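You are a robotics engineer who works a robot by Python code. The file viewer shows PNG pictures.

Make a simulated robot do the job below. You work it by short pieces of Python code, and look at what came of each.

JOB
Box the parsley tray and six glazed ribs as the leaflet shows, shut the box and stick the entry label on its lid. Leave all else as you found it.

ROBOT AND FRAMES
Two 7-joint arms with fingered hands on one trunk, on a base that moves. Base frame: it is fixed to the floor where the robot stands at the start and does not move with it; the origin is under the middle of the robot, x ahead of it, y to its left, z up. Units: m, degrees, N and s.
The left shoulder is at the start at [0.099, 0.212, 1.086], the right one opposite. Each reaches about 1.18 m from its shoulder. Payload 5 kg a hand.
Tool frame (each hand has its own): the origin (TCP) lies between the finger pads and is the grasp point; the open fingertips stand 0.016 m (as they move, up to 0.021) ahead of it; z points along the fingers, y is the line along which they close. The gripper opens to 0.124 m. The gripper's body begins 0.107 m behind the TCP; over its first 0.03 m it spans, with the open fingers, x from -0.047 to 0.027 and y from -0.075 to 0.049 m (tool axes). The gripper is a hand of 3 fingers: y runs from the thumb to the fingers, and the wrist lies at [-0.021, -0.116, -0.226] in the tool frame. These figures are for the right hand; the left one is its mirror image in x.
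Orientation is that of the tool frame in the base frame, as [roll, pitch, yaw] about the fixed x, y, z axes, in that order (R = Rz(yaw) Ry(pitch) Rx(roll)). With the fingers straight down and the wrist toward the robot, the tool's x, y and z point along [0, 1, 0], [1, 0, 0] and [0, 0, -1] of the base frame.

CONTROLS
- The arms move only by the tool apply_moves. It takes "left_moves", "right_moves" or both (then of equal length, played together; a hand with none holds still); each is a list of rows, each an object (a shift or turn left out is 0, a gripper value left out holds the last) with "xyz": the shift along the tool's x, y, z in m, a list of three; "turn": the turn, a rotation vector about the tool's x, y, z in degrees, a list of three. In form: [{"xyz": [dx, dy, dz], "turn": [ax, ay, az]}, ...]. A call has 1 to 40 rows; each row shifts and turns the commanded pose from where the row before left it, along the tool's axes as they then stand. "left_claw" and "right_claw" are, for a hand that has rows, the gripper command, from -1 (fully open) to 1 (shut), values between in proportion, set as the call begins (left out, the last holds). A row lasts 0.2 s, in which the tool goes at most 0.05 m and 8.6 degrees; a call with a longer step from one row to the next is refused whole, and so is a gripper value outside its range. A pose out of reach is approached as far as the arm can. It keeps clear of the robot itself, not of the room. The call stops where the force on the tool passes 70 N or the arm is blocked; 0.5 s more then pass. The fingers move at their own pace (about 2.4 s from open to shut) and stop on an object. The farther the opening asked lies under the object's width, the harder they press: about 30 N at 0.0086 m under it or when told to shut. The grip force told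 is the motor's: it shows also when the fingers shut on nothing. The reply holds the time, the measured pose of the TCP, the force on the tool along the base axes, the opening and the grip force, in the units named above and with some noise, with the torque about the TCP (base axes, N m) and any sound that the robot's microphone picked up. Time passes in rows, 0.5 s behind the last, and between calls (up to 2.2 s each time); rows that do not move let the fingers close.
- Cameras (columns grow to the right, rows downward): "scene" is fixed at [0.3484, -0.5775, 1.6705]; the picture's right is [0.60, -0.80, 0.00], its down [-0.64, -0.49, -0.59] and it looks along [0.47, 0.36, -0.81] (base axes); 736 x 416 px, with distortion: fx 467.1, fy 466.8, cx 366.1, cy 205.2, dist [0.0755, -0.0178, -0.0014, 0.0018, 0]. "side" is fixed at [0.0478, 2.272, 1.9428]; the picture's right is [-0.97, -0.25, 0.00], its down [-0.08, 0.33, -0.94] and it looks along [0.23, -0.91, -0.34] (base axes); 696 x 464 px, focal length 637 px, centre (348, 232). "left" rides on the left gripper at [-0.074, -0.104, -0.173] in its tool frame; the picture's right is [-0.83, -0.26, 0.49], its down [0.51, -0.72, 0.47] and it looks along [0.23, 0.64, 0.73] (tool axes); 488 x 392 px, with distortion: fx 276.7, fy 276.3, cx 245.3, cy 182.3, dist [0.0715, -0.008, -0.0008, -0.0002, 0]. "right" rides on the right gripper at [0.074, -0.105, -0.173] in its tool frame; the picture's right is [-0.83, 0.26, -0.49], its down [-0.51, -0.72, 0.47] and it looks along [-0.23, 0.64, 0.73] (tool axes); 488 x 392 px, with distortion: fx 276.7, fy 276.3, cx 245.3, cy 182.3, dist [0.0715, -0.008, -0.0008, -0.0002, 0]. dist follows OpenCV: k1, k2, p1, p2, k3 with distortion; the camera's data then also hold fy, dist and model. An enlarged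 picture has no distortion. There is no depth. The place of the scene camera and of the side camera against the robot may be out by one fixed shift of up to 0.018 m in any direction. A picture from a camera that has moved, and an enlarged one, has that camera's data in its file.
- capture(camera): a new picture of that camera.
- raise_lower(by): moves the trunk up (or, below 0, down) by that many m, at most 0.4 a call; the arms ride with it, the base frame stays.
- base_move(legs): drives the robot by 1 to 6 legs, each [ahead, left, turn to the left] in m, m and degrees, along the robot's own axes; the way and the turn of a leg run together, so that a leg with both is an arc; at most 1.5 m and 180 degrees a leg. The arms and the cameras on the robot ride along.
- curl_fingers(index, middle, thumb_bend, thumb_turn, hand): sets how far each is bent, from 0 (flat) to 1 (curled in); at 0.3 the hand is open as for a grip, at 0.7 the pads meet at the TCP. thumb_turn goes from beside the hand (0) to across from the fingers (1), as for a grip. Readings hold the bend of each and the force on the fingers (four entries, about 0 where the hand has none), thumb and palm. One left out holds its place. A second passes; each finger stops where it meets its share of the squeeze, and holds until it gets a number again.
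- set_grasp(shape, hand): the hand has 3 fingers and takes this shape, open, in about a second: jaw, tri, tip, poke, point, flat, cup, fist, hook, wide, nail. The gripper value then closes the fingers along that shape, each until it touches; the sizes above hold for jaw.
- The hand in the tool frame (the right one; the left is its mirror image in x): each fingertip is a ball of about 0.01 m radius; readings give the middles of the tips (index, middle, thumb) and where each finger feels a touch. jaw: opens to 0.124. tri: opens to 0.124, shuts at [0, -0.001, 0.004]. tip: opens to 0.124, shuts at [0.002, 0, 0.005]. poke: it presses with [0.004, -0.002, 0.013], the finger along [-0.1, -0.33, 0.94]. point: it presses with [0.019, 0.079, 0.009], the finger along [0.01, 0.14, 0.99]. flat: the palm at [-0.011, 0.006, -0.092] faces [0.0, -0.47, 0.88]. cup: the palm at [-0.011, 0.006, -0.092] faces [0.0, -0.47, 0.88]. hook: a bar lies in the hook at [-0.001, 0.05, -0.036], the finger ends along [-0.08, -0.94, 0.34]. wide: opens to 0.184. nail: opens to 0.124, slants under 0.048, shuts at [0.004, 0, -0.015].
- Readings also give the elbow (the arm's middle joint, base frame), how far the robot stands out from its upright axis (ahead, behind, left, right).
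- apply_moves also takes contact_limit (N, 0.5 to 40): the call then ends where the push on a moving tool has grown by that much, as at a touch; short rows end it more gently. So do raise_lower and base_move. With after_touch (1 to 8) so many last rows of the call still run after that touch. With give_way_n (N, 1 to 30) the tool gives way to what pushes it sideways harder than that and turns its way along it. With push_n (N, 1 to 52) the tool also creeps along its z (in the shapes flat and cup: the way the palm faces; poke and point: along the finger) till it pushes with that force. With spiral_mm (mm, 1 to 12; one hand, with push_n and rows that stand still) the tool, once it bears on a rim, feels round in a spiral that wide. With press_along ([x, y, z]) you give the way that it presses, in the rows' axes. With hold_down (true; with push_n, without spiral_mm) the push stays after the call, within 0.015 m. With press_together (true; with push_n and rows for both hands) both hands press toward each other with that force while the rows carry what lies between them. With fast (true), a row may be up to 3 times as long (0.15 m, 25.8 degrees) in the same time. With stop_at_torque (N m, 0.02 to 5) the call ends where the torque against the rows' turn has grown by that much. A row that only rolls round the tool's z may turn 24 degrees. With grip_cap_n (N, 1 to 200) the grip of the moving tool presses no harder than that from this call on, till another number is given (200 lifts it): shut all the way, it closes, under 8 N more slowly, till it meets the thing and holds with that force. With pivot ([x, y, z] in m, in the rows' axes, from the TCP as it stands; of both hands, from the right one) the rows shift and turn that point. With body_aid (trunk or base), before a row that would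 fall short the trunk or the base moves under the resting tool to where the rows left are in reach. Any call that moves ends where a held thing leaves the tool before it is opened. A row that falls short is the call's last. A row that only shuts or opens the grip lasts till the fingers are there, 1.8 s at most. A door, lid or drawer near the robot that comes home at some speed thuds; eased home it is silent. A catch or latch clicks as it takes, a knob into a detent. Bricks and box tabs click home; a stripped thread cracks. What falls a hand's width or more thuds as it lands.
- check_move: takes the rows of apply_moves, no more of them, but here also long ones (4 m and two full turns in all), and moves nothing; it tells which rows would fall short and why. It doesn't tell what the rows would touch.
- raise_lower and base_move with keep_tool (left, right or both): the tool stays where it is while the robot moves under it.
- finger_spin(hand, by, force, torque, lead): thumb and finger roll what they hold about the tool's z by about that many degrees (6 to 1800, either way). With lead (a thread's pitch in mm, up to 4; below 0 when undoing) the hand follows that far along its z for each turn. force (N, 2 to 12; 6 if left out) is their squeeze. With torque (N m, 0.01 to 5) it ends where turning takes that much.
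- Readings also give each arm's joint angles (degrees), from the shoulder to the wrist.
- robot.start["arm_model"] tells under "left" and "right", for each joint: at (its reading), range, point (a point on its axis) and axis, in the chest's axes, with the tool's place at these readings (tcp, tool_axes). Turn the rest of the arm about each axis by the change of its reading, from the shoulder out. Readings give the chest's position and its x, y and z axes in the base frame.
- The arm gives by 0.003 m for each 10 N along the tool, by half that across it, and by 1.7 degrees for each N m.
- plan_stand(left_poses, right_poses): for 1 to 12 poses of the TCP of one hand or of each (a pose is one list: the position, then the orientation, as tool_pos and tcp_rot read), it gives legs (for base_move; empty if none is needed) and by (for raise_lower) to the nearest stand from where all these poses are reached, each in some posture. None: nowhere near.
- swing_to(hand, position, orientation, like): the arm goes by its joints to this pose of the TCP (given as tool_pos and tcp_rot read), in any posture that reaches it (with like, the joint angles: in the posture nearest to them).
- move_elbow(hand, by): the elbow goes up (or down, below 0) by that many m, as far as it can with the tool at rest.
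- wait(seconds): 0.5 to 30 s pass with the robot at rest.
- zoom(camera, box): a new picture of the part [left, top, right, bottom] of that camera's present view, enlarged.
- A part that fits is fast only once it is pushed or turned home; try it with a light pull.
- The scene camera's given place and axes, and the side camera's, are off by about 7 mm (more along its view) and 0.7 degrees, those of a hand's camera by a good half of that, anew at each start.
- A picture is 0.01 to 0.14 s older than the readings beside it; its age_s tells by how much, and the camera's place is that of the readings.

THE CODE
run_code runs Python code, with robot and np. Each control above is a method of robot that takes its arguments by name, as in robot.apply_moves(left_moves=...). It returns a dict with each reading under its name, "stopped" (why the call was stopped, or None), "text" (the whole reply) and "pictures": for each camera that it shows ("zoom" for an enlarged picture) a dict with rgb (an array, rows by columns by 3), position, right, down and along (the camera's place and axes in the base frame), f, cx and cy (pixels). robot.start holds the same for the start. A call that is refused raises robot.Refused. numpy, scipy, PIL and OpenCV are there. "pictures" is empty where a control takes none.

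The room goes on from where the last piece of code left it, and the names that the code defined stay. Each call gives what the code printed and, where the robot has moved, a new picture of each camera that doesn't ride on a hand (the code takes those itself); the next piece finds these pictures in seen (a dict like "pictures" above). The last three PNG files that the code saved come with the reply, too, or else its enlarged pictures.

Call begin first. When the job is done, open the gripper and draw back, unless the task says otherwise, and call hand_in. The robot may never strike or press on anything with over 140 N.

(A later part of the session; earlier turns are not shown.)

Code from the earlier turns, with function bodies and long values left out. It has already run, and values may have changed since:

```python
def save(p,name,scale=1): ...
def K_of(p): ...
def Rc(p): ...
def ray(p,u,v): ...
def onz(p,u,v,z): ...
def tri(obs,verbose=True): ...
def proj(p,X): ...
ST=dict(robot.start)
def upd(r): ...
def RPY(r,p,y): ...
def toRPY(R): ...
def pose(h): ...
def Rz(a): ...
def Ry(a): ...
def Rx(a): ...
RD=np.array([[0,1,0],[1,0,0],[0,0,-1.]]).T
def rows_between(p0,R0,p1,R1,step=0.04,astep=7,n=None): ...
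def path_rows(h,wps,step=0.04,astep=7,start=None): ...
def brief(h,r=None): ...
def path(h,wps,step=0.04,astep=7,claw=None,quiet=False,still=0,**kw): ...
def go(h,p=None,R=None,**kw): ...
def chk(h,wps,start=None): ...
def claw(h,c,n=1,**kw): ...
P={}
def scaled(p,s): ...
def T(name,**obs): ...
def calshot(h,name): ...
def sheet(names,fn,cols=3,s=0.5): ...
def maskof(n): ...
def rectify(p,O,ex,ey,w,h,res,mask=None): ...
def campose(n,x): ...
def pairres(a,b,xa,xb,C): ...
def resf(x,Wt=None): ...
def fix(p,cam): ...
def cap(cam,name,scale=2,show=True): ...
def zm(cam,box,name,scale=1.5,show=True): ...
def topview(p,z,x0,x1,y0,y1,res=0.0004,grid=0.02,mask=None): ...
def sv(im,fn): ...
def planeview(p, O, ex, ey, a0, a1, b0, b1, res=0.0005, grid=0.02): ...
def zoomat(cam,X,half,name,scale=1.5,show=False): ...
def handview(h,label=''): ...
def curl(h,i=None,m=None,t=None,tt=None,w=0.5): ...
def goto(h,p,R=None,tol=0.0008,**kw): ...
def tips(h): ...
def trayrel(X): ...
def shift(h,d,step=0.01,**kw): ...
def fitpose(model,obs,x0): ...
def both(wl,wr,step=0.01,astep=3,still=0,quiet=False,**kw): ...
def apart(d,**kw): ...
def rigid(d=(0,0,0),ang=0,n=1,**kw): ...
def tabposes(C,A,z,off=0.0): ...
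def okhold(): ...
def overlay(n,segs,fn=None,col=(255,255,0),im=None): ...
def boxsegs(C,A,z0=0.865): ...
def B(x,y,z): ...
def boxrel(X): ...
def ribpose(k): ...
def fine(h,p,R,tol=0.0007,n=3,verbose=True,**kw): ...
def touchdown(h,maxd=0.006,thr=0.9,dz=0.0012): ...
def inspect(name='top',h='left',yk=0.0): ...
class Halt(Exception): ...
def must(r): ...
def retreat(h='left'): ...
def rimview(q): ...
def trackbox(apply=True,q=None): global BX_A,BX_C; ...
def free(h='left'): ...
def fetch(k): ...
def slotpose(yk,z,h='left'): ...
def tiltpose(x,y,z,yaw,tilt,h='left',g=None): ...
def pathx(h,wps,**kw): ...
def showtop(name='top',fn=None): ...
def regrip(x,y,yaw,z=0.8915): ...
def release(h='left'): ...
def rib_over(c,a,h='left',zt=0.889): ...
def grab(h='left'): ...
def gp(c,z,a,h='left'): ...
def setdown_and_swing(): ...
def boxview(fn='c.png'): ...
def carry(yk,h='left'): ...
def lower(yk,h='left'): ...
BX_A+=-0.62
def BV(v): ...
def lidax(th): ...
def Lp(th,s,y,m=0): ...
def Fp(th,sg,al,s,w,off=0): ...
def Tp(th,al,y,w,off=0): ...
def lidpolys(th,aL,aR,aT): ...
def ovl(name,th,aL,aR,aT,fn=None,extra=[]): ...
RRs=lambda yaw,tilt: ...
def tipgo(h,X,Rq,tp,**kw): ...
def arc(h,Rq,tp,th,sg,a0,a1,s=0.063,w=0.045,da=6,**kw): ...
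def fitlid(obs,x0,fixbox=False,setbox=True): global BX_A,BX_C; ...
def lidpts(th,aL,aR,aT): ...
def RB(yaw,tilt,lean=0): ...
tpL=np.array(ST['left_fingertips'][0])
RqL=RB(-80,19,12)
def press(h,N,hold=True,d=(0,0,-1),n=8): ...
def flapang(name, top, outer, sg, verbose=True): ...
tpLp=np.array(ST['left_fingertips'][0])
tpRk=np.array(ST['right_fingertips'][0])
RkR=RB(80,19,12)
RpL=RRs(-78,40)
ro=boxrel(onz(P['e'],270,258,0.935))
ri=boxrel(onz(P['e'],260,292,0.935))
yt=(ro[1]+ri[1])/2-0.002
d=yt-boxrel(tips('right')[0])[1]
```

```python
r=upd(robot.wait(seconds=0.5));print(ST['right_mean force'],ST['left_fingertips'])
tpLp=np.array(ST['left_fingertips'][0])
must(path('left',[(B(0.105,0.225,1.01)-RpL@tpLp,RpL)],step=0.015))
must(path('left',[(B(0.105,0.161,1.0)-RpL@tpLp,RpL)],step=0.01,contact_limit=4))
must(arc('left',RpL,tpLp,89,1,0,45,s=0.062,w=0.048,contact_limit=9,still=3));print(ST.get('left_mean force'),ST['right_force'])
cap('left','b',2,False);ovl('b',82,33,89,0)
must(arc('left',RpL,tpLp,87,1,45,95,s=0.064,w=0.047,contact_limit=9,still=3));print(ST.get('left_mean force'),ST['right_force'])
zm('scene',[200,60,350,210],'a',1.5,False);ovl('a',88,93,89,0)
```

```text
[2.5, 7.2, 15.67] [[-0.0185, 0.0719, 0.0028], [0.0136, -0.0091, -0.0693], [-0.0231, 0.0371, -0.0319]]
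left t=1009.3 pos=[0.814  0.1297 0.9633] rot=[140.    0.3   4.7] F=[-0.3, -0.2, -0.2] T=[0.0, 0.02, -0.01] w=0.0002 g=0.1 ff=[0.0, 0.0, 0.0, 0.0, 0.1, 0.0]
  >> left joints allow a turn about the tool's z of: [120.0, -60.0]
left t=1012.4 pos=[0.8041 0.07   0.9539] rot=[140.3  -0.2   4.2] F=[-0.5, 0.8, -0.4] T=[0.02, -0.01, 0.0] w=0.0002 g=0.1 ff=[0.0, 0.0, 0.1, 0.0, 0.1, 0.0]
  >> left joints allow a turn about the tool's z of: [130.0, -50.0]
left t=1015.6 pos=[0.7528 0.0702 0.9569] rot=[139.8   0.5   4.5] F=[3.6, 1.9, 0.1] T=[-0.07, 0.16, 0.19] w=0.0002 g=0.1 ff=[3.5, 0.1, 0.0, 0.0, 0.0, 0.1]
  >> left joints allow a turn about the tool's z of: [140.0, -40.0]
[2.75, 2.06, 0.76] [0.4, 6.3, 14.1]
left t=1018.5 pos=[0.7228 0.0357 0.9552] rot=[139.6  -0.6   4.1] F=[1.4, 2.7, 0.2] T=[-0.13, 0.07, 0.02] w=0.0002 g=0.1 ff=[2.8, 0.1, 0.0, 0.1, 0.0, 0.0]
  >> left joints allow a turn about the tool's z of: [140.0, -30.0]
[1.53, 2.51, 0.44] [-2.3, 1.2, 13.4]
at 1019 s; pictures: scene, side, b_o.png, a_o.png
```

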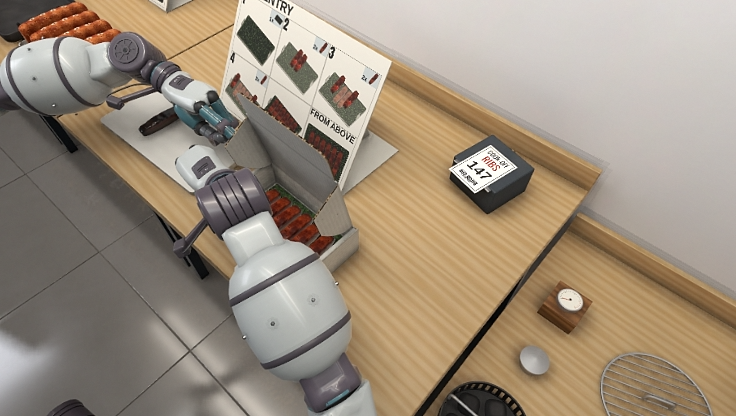

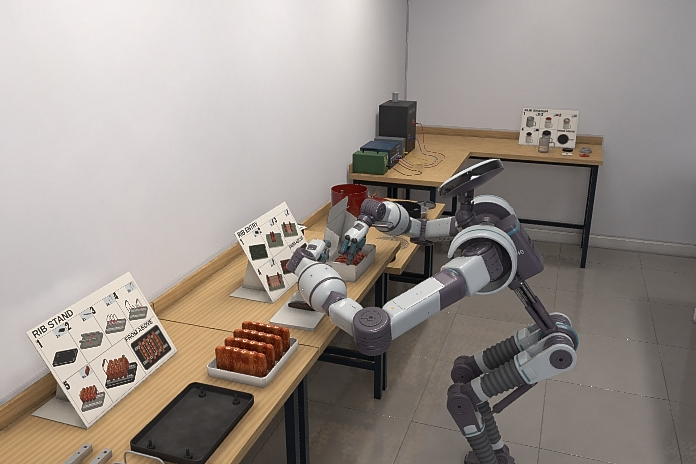

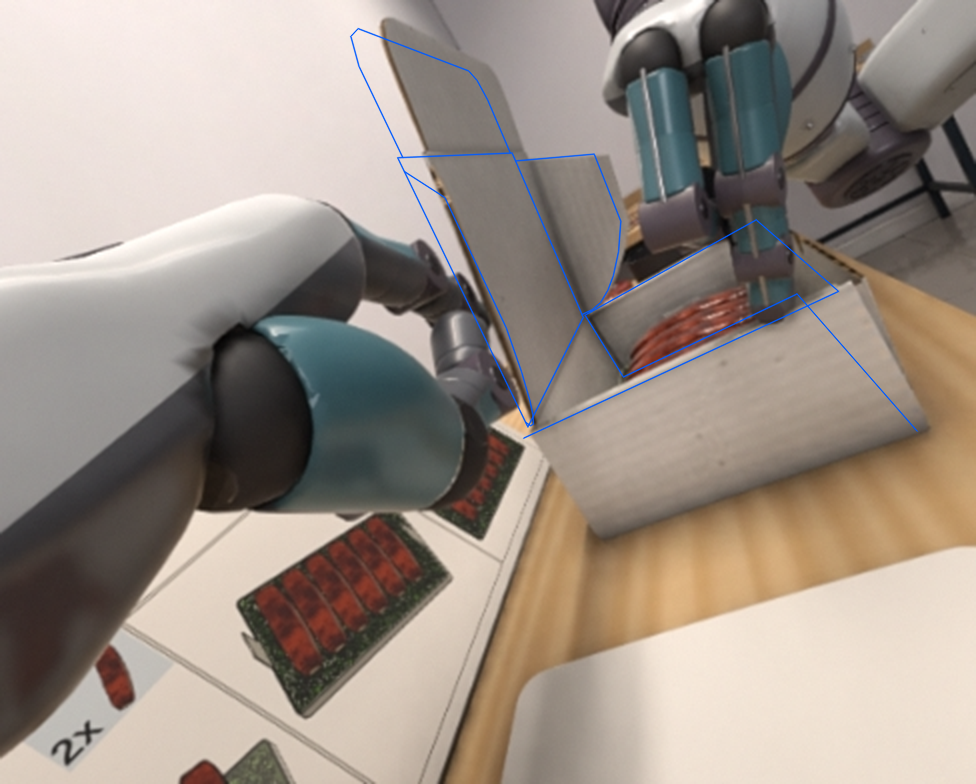

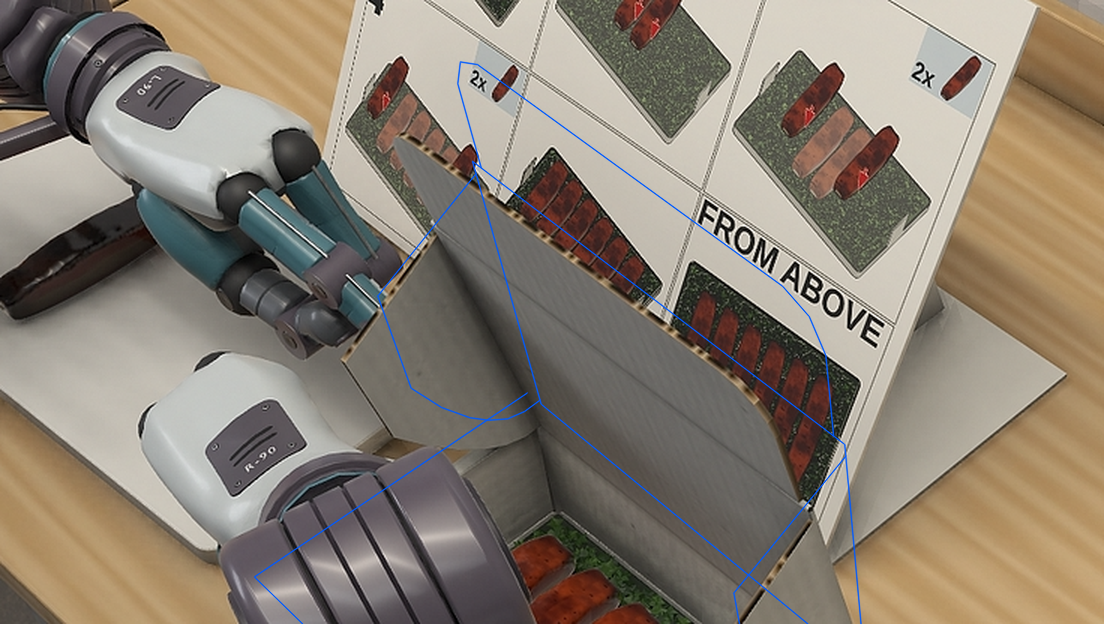

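```python
zm('scene',[200,60,450,310],'a',2,True);cap('left','b',2,True)
```

```text
at 1019 s; pictures: a.png, b.png
```

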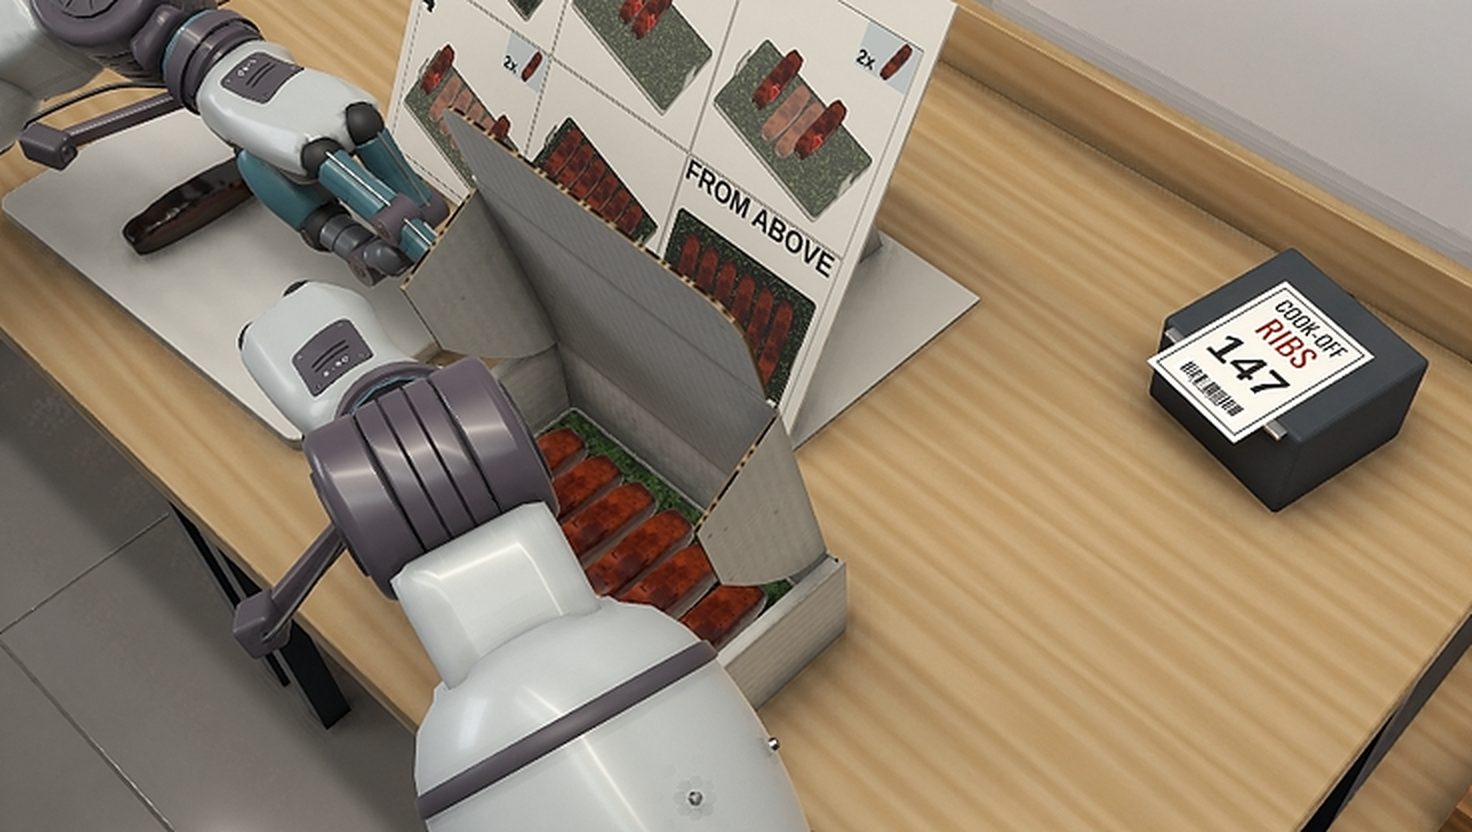

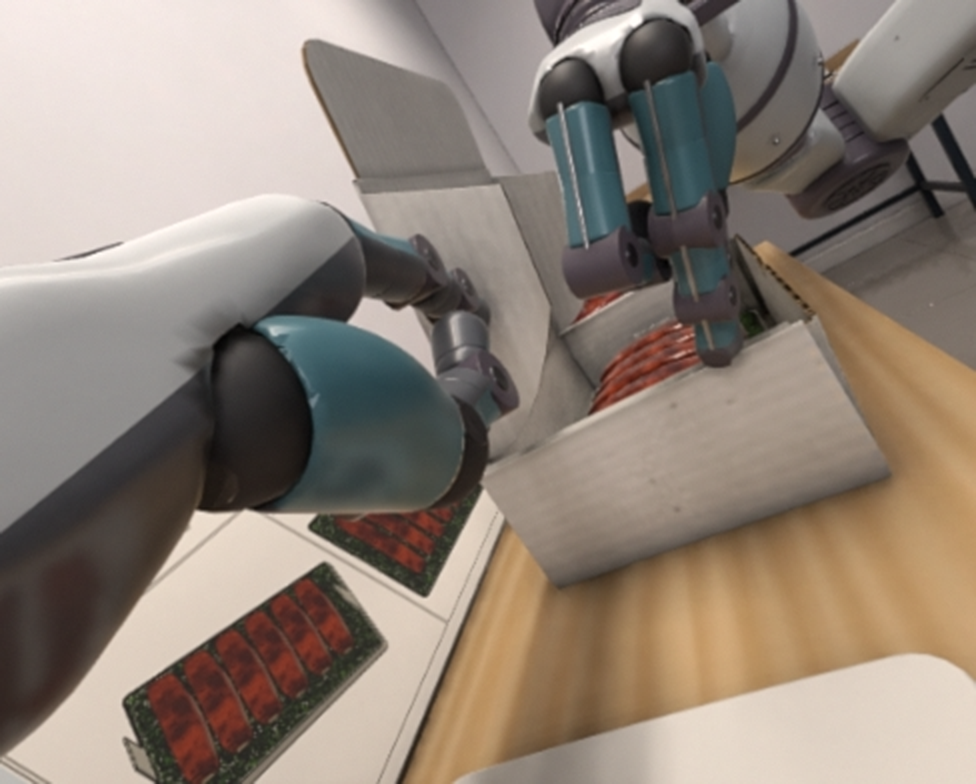

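```python
x=fitlid({'a':dict(BR=(846,562),bBR=(845,631),cL=(478,187),cR=(769,400),fL=(404,288),fR=(695,532),gR=(720,582)),'b':dict(BL=(483,480),bBL=(557,586),bFL=(890,474),FL=(809,322),fL=(499,184))},[78,85,89,0])
print(boxrel(tips('left')[0]),boxrel(tips('right')[0]))
ovl('a',*x)
```

```text
box [ 0.6574 -0.1461 -6.5268] th,aL,aR,aT [78.9 91.5 89.4  0. ] res [-4.  1. -2. -1. -3. -7. -3.  1. -1.  0.  0. -2.  2. -1. -1. -4.  1. -3.  2. -7. -9. -0.  1.  1.]
[0.0354 0.1263 1.0052] [-0.0484  0.1214  0.9431]
at 1019 s; pictures: a_o.png
```

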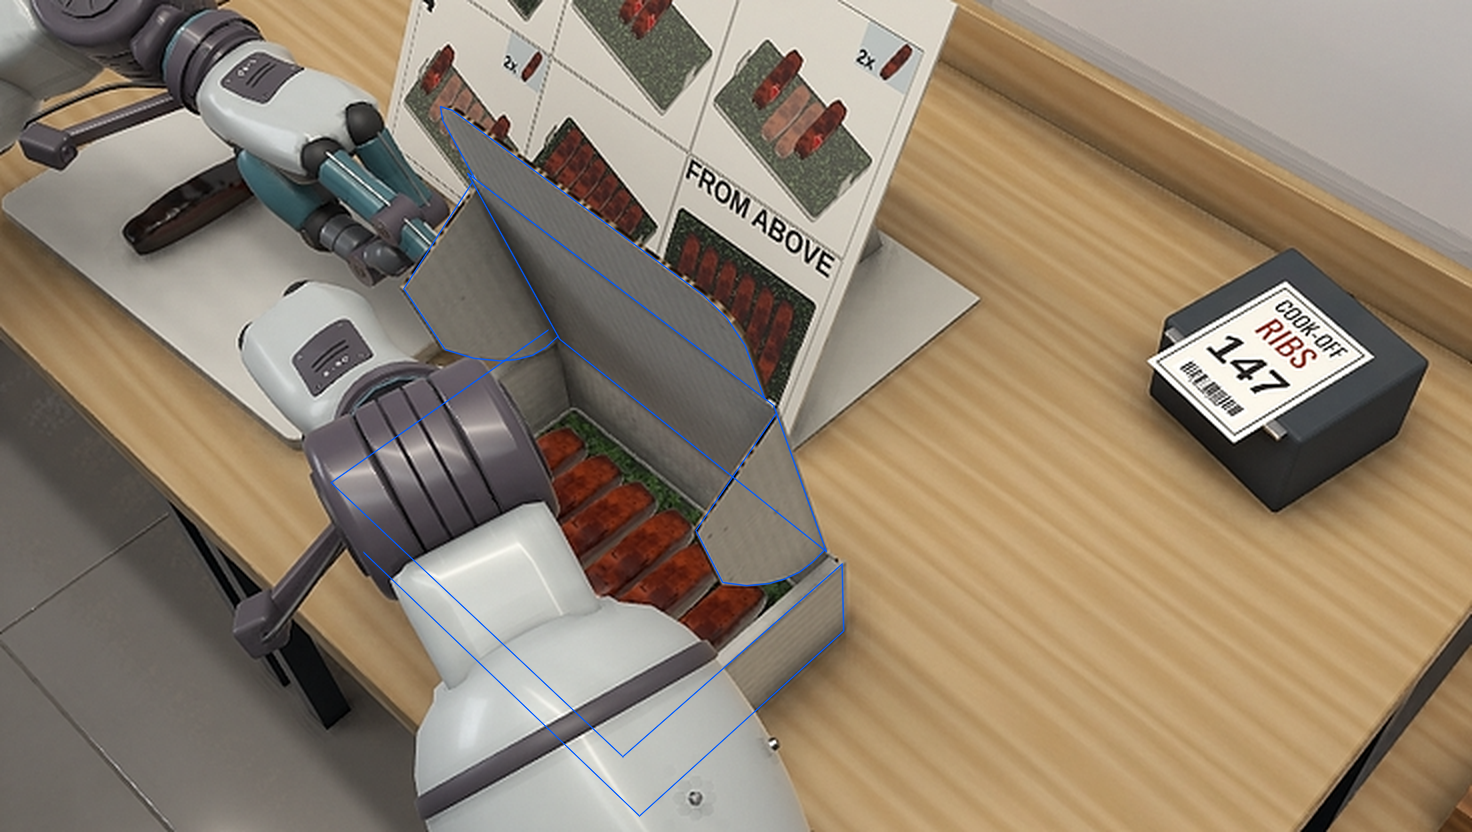

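```python
RpL=RRs(-78,40)
must(path('left',[(B(0.046,0.150,1.004)-RpL@tpLp,RpL),(B(0.052,0.165,1.004)-RpL@tpLp,RpL)],step=0.006,still=3))
zm('scene',[200,60,450,310],'a',2,False);ovl('a',86,58,89,0,'a1.png');print(ST['right_force'],ST['left_finger forces'])
must(arc('left',RpL,tpLp,87,1,50,120,s=0.068,w=0.046,contact_limit=9,still=4));print(ST.get('left_mean force'),ST['right_force'])
zm('scene',[200,60,450,310],'held',2,False);ovl('held',88,118,89,0)
must(arc('left',RpL,tpLp,87,1,120,58,s=0.068,w=0.046,still=8));print(ST.get('left_mean force'),ST['right_force'])
zm('scene',[200,60,450,310],'a',2,False);ovl('a',89,84,89,0)
```

```text
left t=1021.5 pos=[0.7406 0.0716 0.9588] rot=[140.4   0.1   5.2] F=[0.0, 0.5, 0.2] T=[0.04, -0.02, 0.01] w=0.1191 g=0.1 ff=[0.1, 0.1, 0.1, 0.0, 0.0, 0.1]
  >> left joints allow a turn about the tool's z of: [140.0, -40.0]
[-0.5, 0.1, 0.2] [0.1, 0.1, 0.1, 0.0, 0.0, 0.1]
left t=1025.5 pos=[0.7115 0.0078 0.959 ] rot=[139.7   0.    5.9] F=[0.0, 1.6, 0.2] T=[-0.13, 0.02, 0.01] w=0.1191 g=0.0 ff=[2.3, 0.0, 0.0, 0.0, 0.0, 0.0]
  >> left joints allow a turn about the tool's z of: [150.0, -30.0]
[0.29, 2.66, 0.03] [-0.4, -0.5, -1.1]
left t=1029.6 pos=[0.7294 0.0543 0.9579] rot=[140.5  -0.3   5.4] F=[-0.4, -0.5, 0.2] T=[0.0, 0.0, 0.0] w=0.1191 g=0.0 ff=[0.1, 0.1, 0.0, 0.0, 0.0, 0.1]
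  >> left joints allow a turn about the tool's z of: [140.0, -30.0]
[-0.14, 0.22, -0.04] [-0.6, -0.4, -0.2]
at 1030 s; pictures: scene, side, a1.png, held_o.png, a_o.png
```

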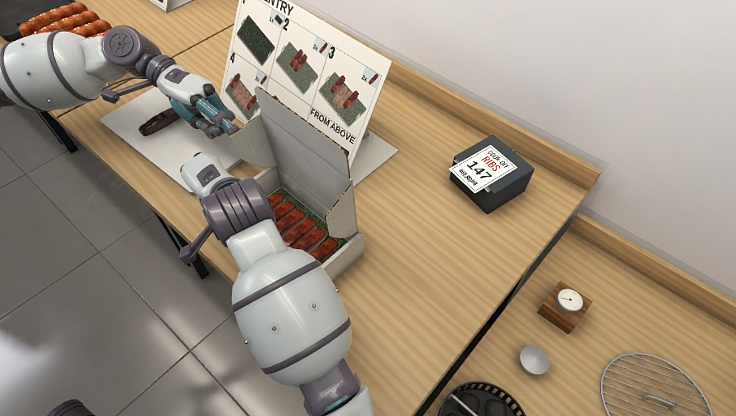

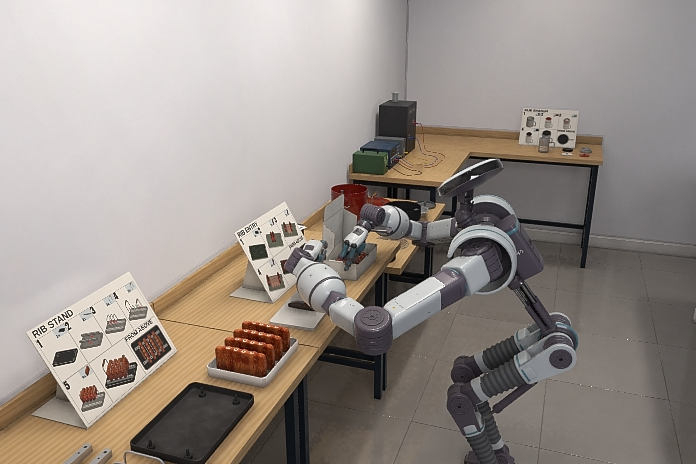

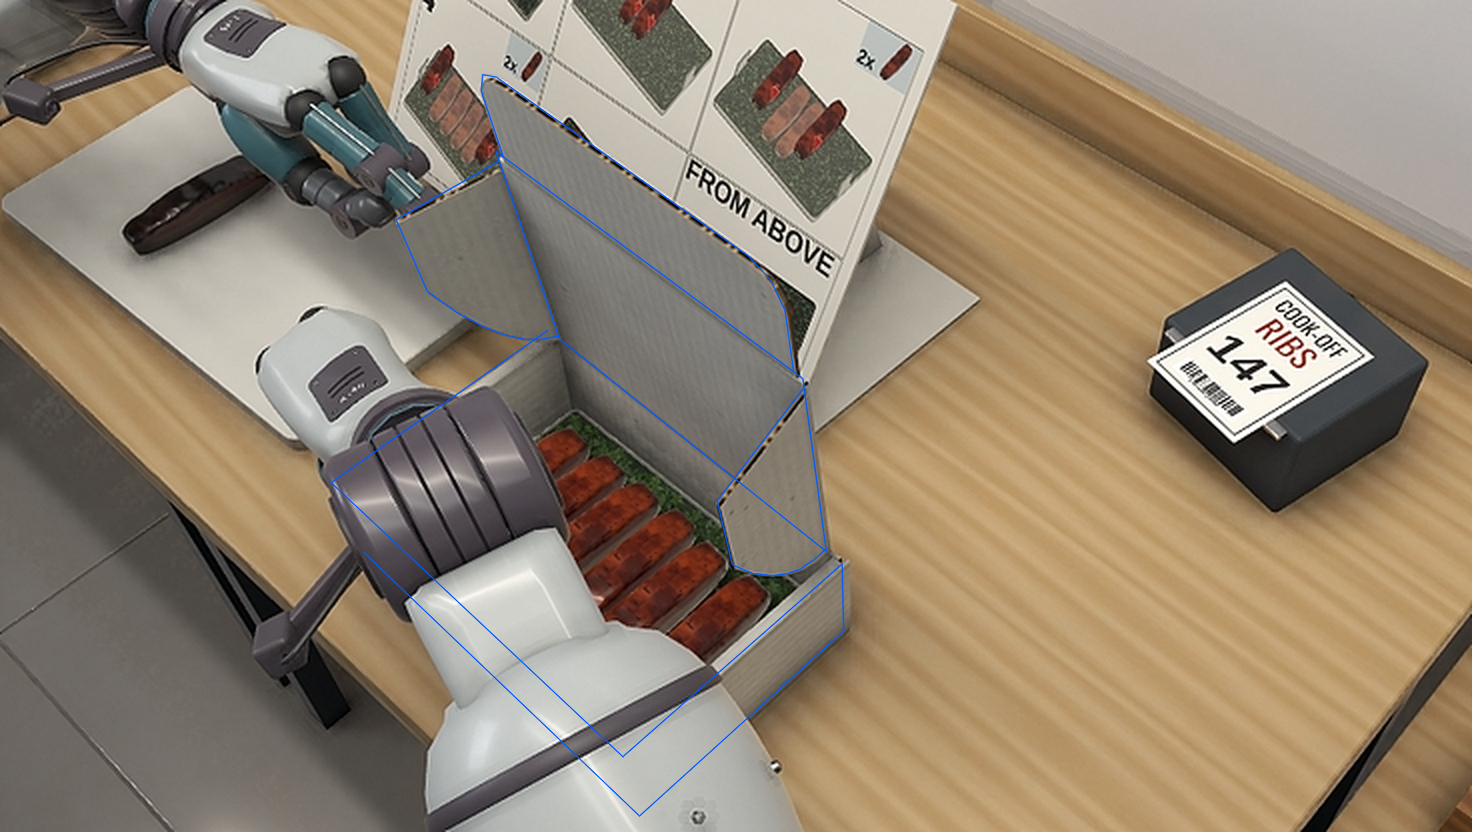

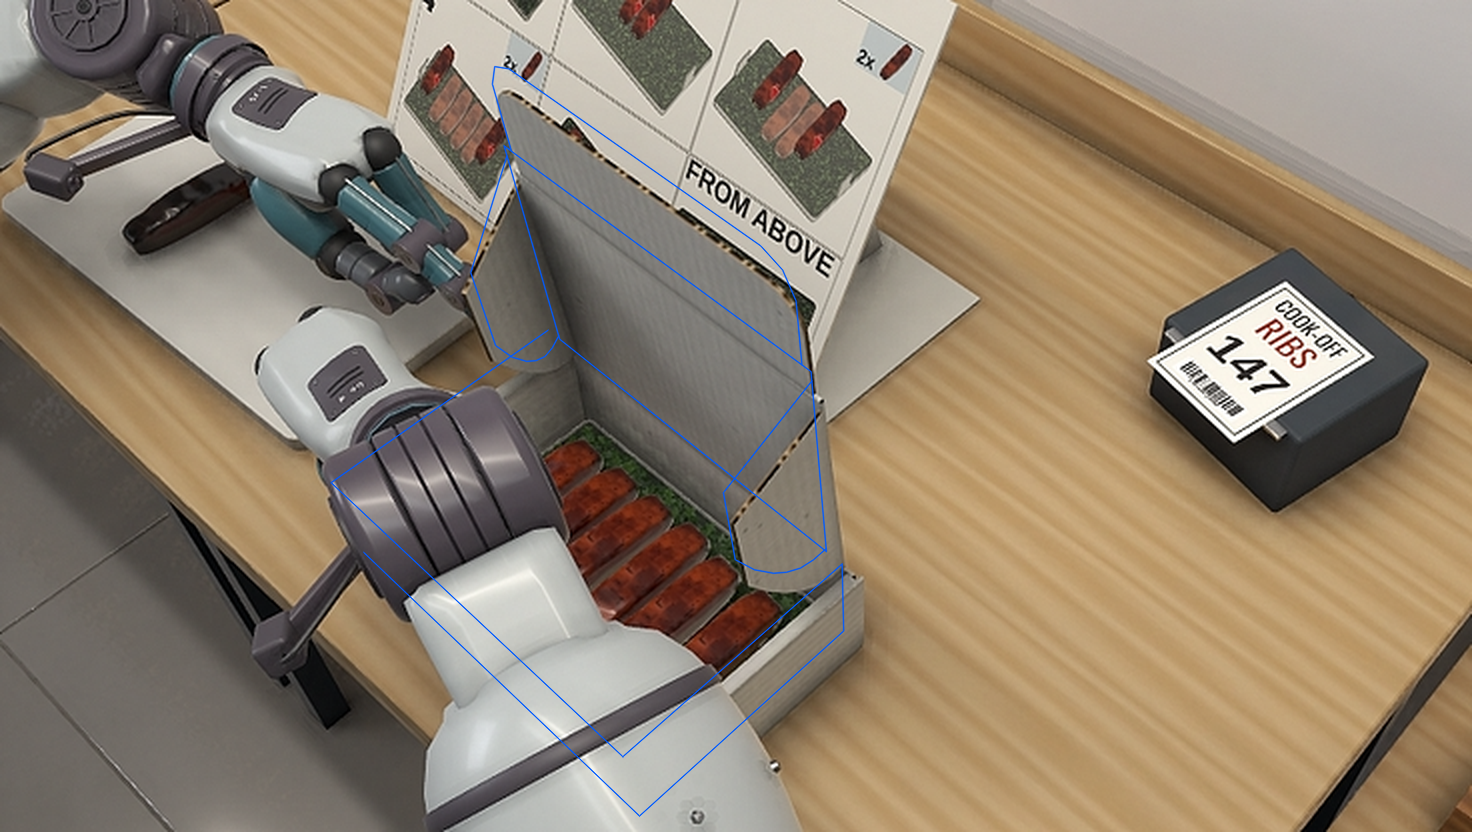

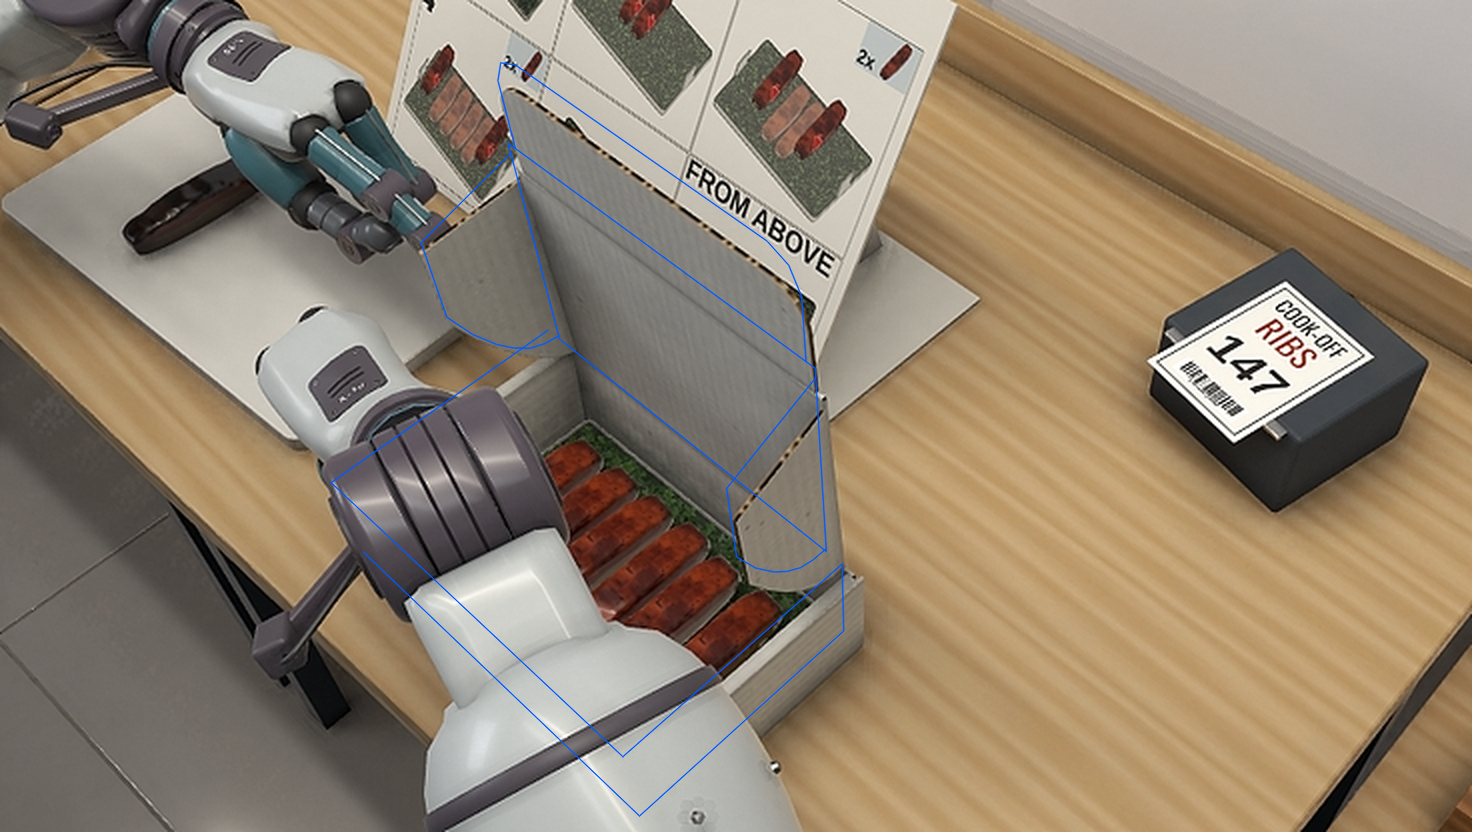

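```python
print(boxrel(tips('right')[0]))
must(shift('right',[0,0,0.07],step=0.015))
must(shift('left',BV([0,0.06,0.01]),step=0.02))
must(path('right',[(B(-0.10,-0.10,1.03)-RkR@tpRk,RkR),(B(-0.06,-0.25,1.02)-RkR@tpRk,RkR),(B(0.0,-0.27,1.0)-RkR@tpRk,RkR)]))
zm('scene',[200,60,450,310],'a',2,True)
```

```text
[-0.0424  0.1338  0.9216]
right t=1031.1 pos=[ 0.6335 -0.0119  0.995 ] rot=[159.2  11.8 162.1] F=[0.3, -0.6, -0.8] T=[-0.01, 0.0, 0.02] w=0.0 g=0.0 ff=[0.1, 0.0, 0.0, 0.1, 0.0, 0.1]
  >> right joints allow a turn about the tool's z of: [150.0, -190.0]
left t=1032.5 pos=[0.7363 0.1123 0.9682] rot=[140.5  -0.3   5.4] F=[0.9, -0.2, 0.1] T=[0.01, -0.03, 0.01] w=0.1191 g=0.0 ff=[0.1, 0.0, 0.0, 0.1, 0.0, 0.1]
  >> left joints allow a turn about the tool's z of: [140.0, -40.0]
right t=1035.5 pos=[ 0.6285 -0.4199  1.0023] rot=[158.8  12.  162.3] F=[0.3, -0.4, -0.2] T=[0.01, 0.01, -0.03] w=0.0 g=0.0 ff=[0.1, 0.1, 0.0, 0.0, 0.0, 0.0]
  >> right joints allow a turn about the tool's z of: [90.0, -130.0]
at 1036 s; pictures: scene, side, a.png
```

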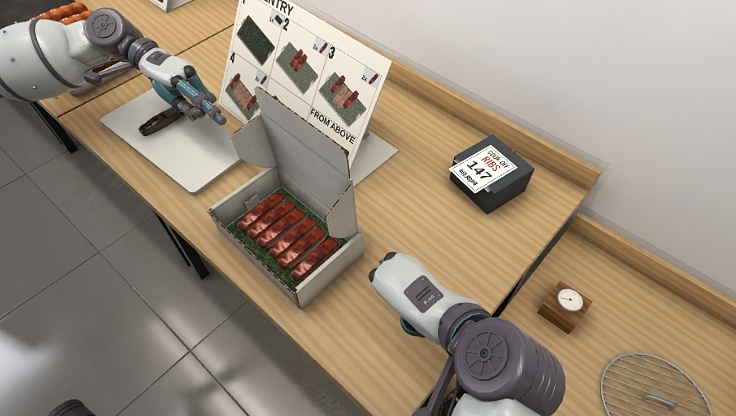

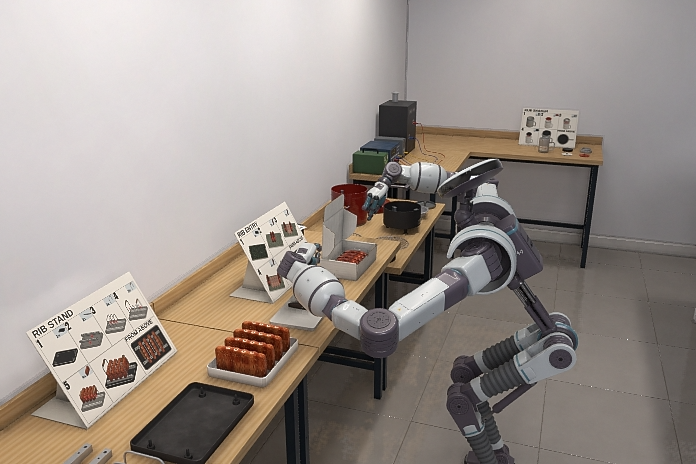

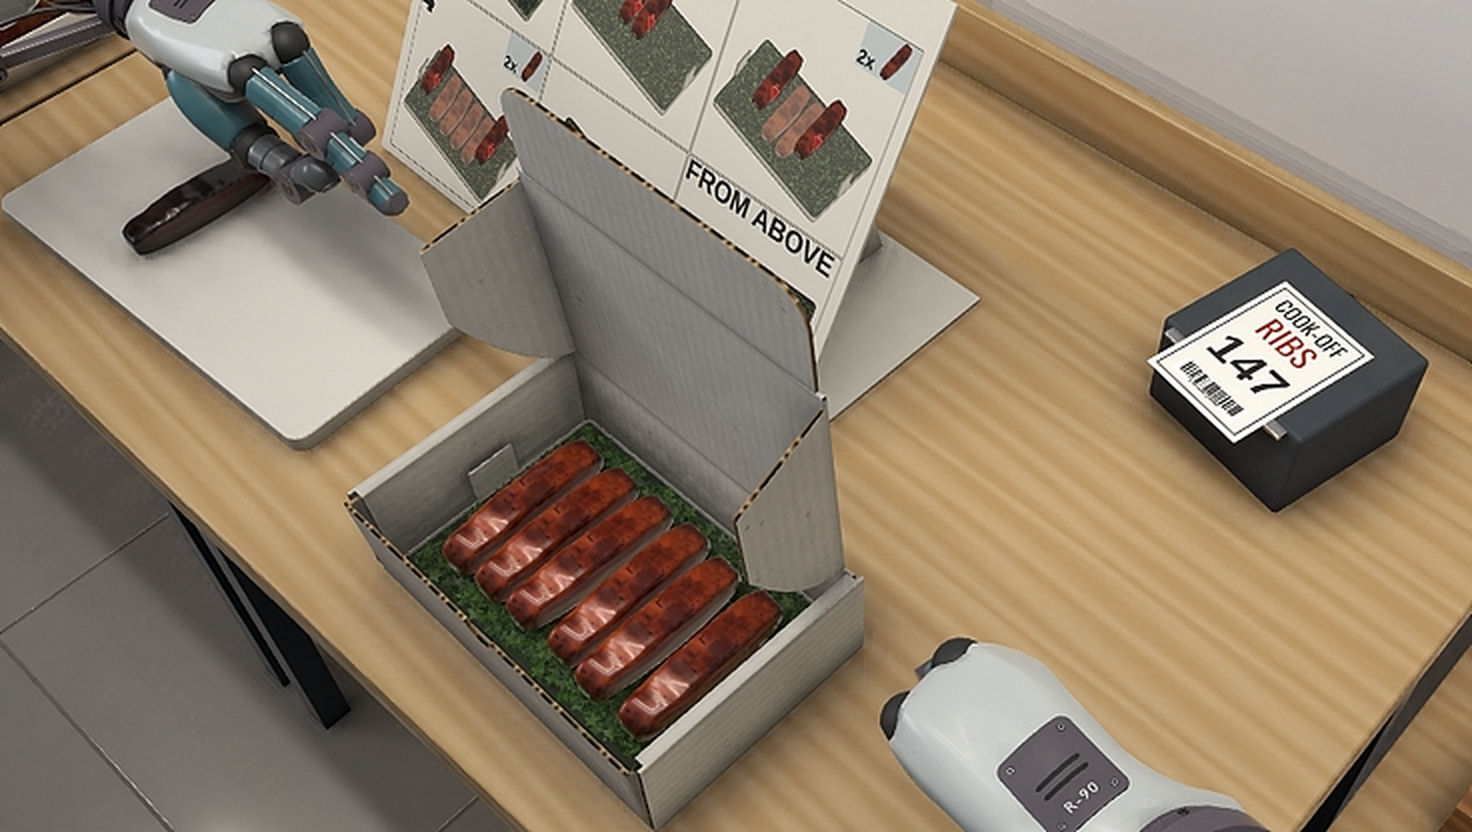

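```python
x=fitlid({'a':dict(FL=(352,494),BR=(862,577),FR=(640,769),bFR=(655,829),bBR=(862,644),cL=(523,172),cR=(818,394),fL=(422,251),fR=(736,520),gR=(749,585))},[87,70,89,0])
r=upd(robot.set_grasp(shape='jaw',hand='right'));claw('right',-0.55,3);upd(robot.wait(seconds=0.8));print(ST['right_fingertips'])
ft=np.array(ST['right_fingertips']);mid=(ft[0]+ft[2])/2
Rf=Rz(BX_A)@Rx(25)@RD
v=Rz(-BX_A)@Rf@(ft[0]-ft[2]);Rf=Rz(-np.degrees(np.arctan2(v[1],v[0])))@Rf;print(v)
wp=[(B(0.0,-0.22,1.0)-Rf@mid,Rf),(B(0.0,-0.15,0.918)-Rf@mid,Rf)]
r=chk('right',wp)
if r['text'].startswith('every'):
    must(path('right',wp[:1]));must(path('right',wp[1:],step=0.015,contact_limit=5))
    print([boxrel(t) for t in tips('right')])
    zm('scene',[200,60,450,310],'a',2,True)
```

```text
box [ 0.6576 -0.1603 -7.2552] th,aL,aR,aT [85.3 72.2 88.9  0. ] res [-1. -4. -0.  1.  2.  2.  1.  2.  0.  2. -0. -1. -2.  0. -0.  0.  0.  0.  2. -3.]
right t=1038.0 pos=[ 0.6287 -0.4194  1.0019] rot=[158.9  12.1 162.3] F=[-0.5, 0.1, -0.6] T=[0.02, -0.01, 0.0] w=0.0991 g=0.1 ff=[0.1, 0.1, 0.0, 0.1, 0.0, 0.0]
  >> right joints allow a turn about the tool's z of: [90.0, -130.0]
[[0.0081, 0.0574, 0.0051], [-0.0171, 0.0567, 0.005], [-0.0003, -0.0586, 0.0042]]
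[0.116  0.008  0.0027]
every row is in reach
right fingertips at the last pose, as now bent (base frame): [[0.696, -0.317, 0.921], [0.691, -0.338, 0.911], [0.58, -0.302, 0.919]]
right t=1042.1 pos=[ 0.6287 -0.3844  1.0028] rot=[179.9 -24.9  78.6] F=[0.6, 0.0, -0.3] T=[-0.01, -0.02, 0.02] w=0.0992 g=0.1 ff=[0.0, 0.1, 0.1, 0.0, 0.0, 0.0]
  >> right joints allow a turn about the tool's z of: [10.0, -210.0]
right t=1046.9 pos=[ 0.6374 -0.3128  0.9233] rot=[-179.7  -25.2   78.6] F=[-0.5, 0.6, 0.3] T=[-0.02, 0.0, 0.03] w=0.0992 g=0.0 ff=[0.1, 0.0, 0.0, 0.0, 0.0, 0.1]
  >> right joints allow a turn about the tool's z of: [0.0, -220.0]
[array([ 0.0571, -0.1484,  0.9219]), array([ 0.0559, -0.1704,  0.9121]), array([-0.0592, -0.1482,  0.9196])]
at 1047 s; pictures: scene, side, a.png
```

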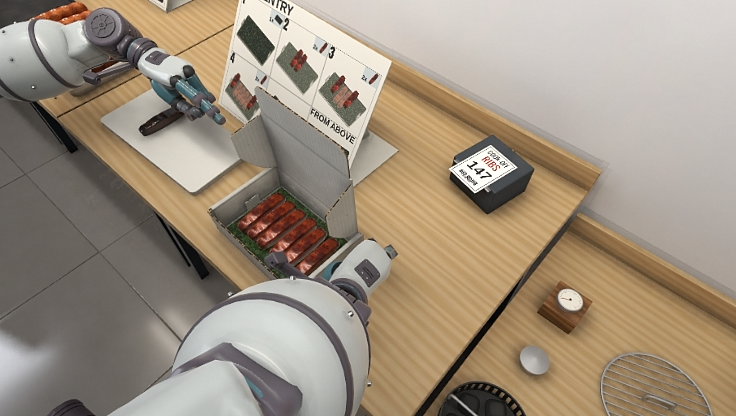

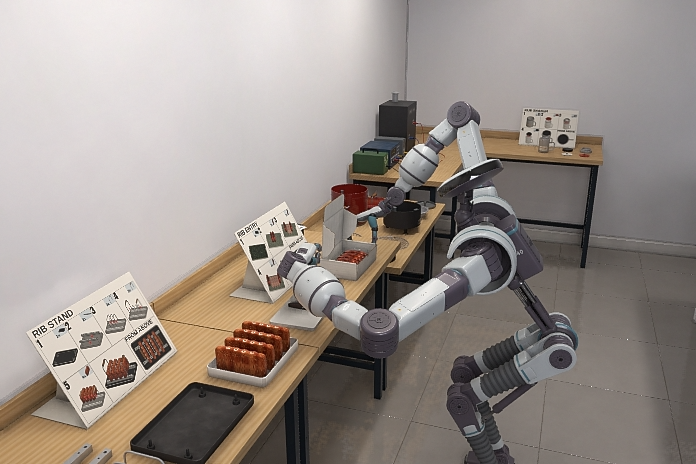

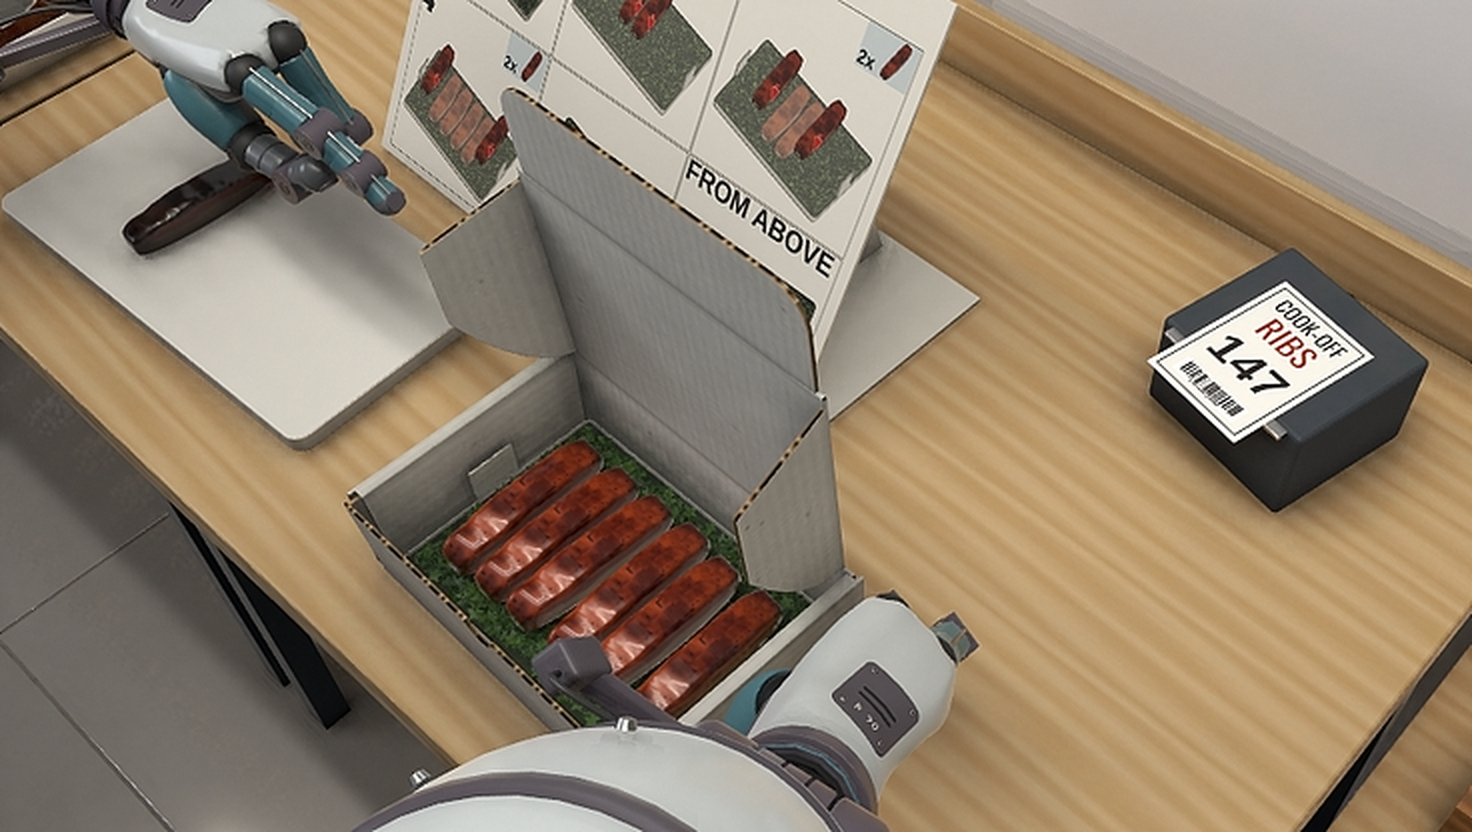

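```python
must(shift('right',BV([0,0.0137,0])+[0.005,0.020,0],step=0.005,contact_limit=6,still=2))
zm('scene',[200,60,450,310],'a',2,True);cap('right','b',2,True)
```

```text
right t=1049.4 pos=[ 0.6446 -0.2838  0.9234] rot=[-179.7  -25.7   79.1] F=[-1.2, -0.4, 0.7] T=[-0.02, -0.01, -0.01] w=0.0944 g=1.3 ff=[0.7, 0.1, 0.1, 0.0, 0.7, 0.1]
  >> right joints allow a turn about the tool's z of: [0.0, -220.0]
at 1049 s; pictures: scene, side, a.png, b.png
```

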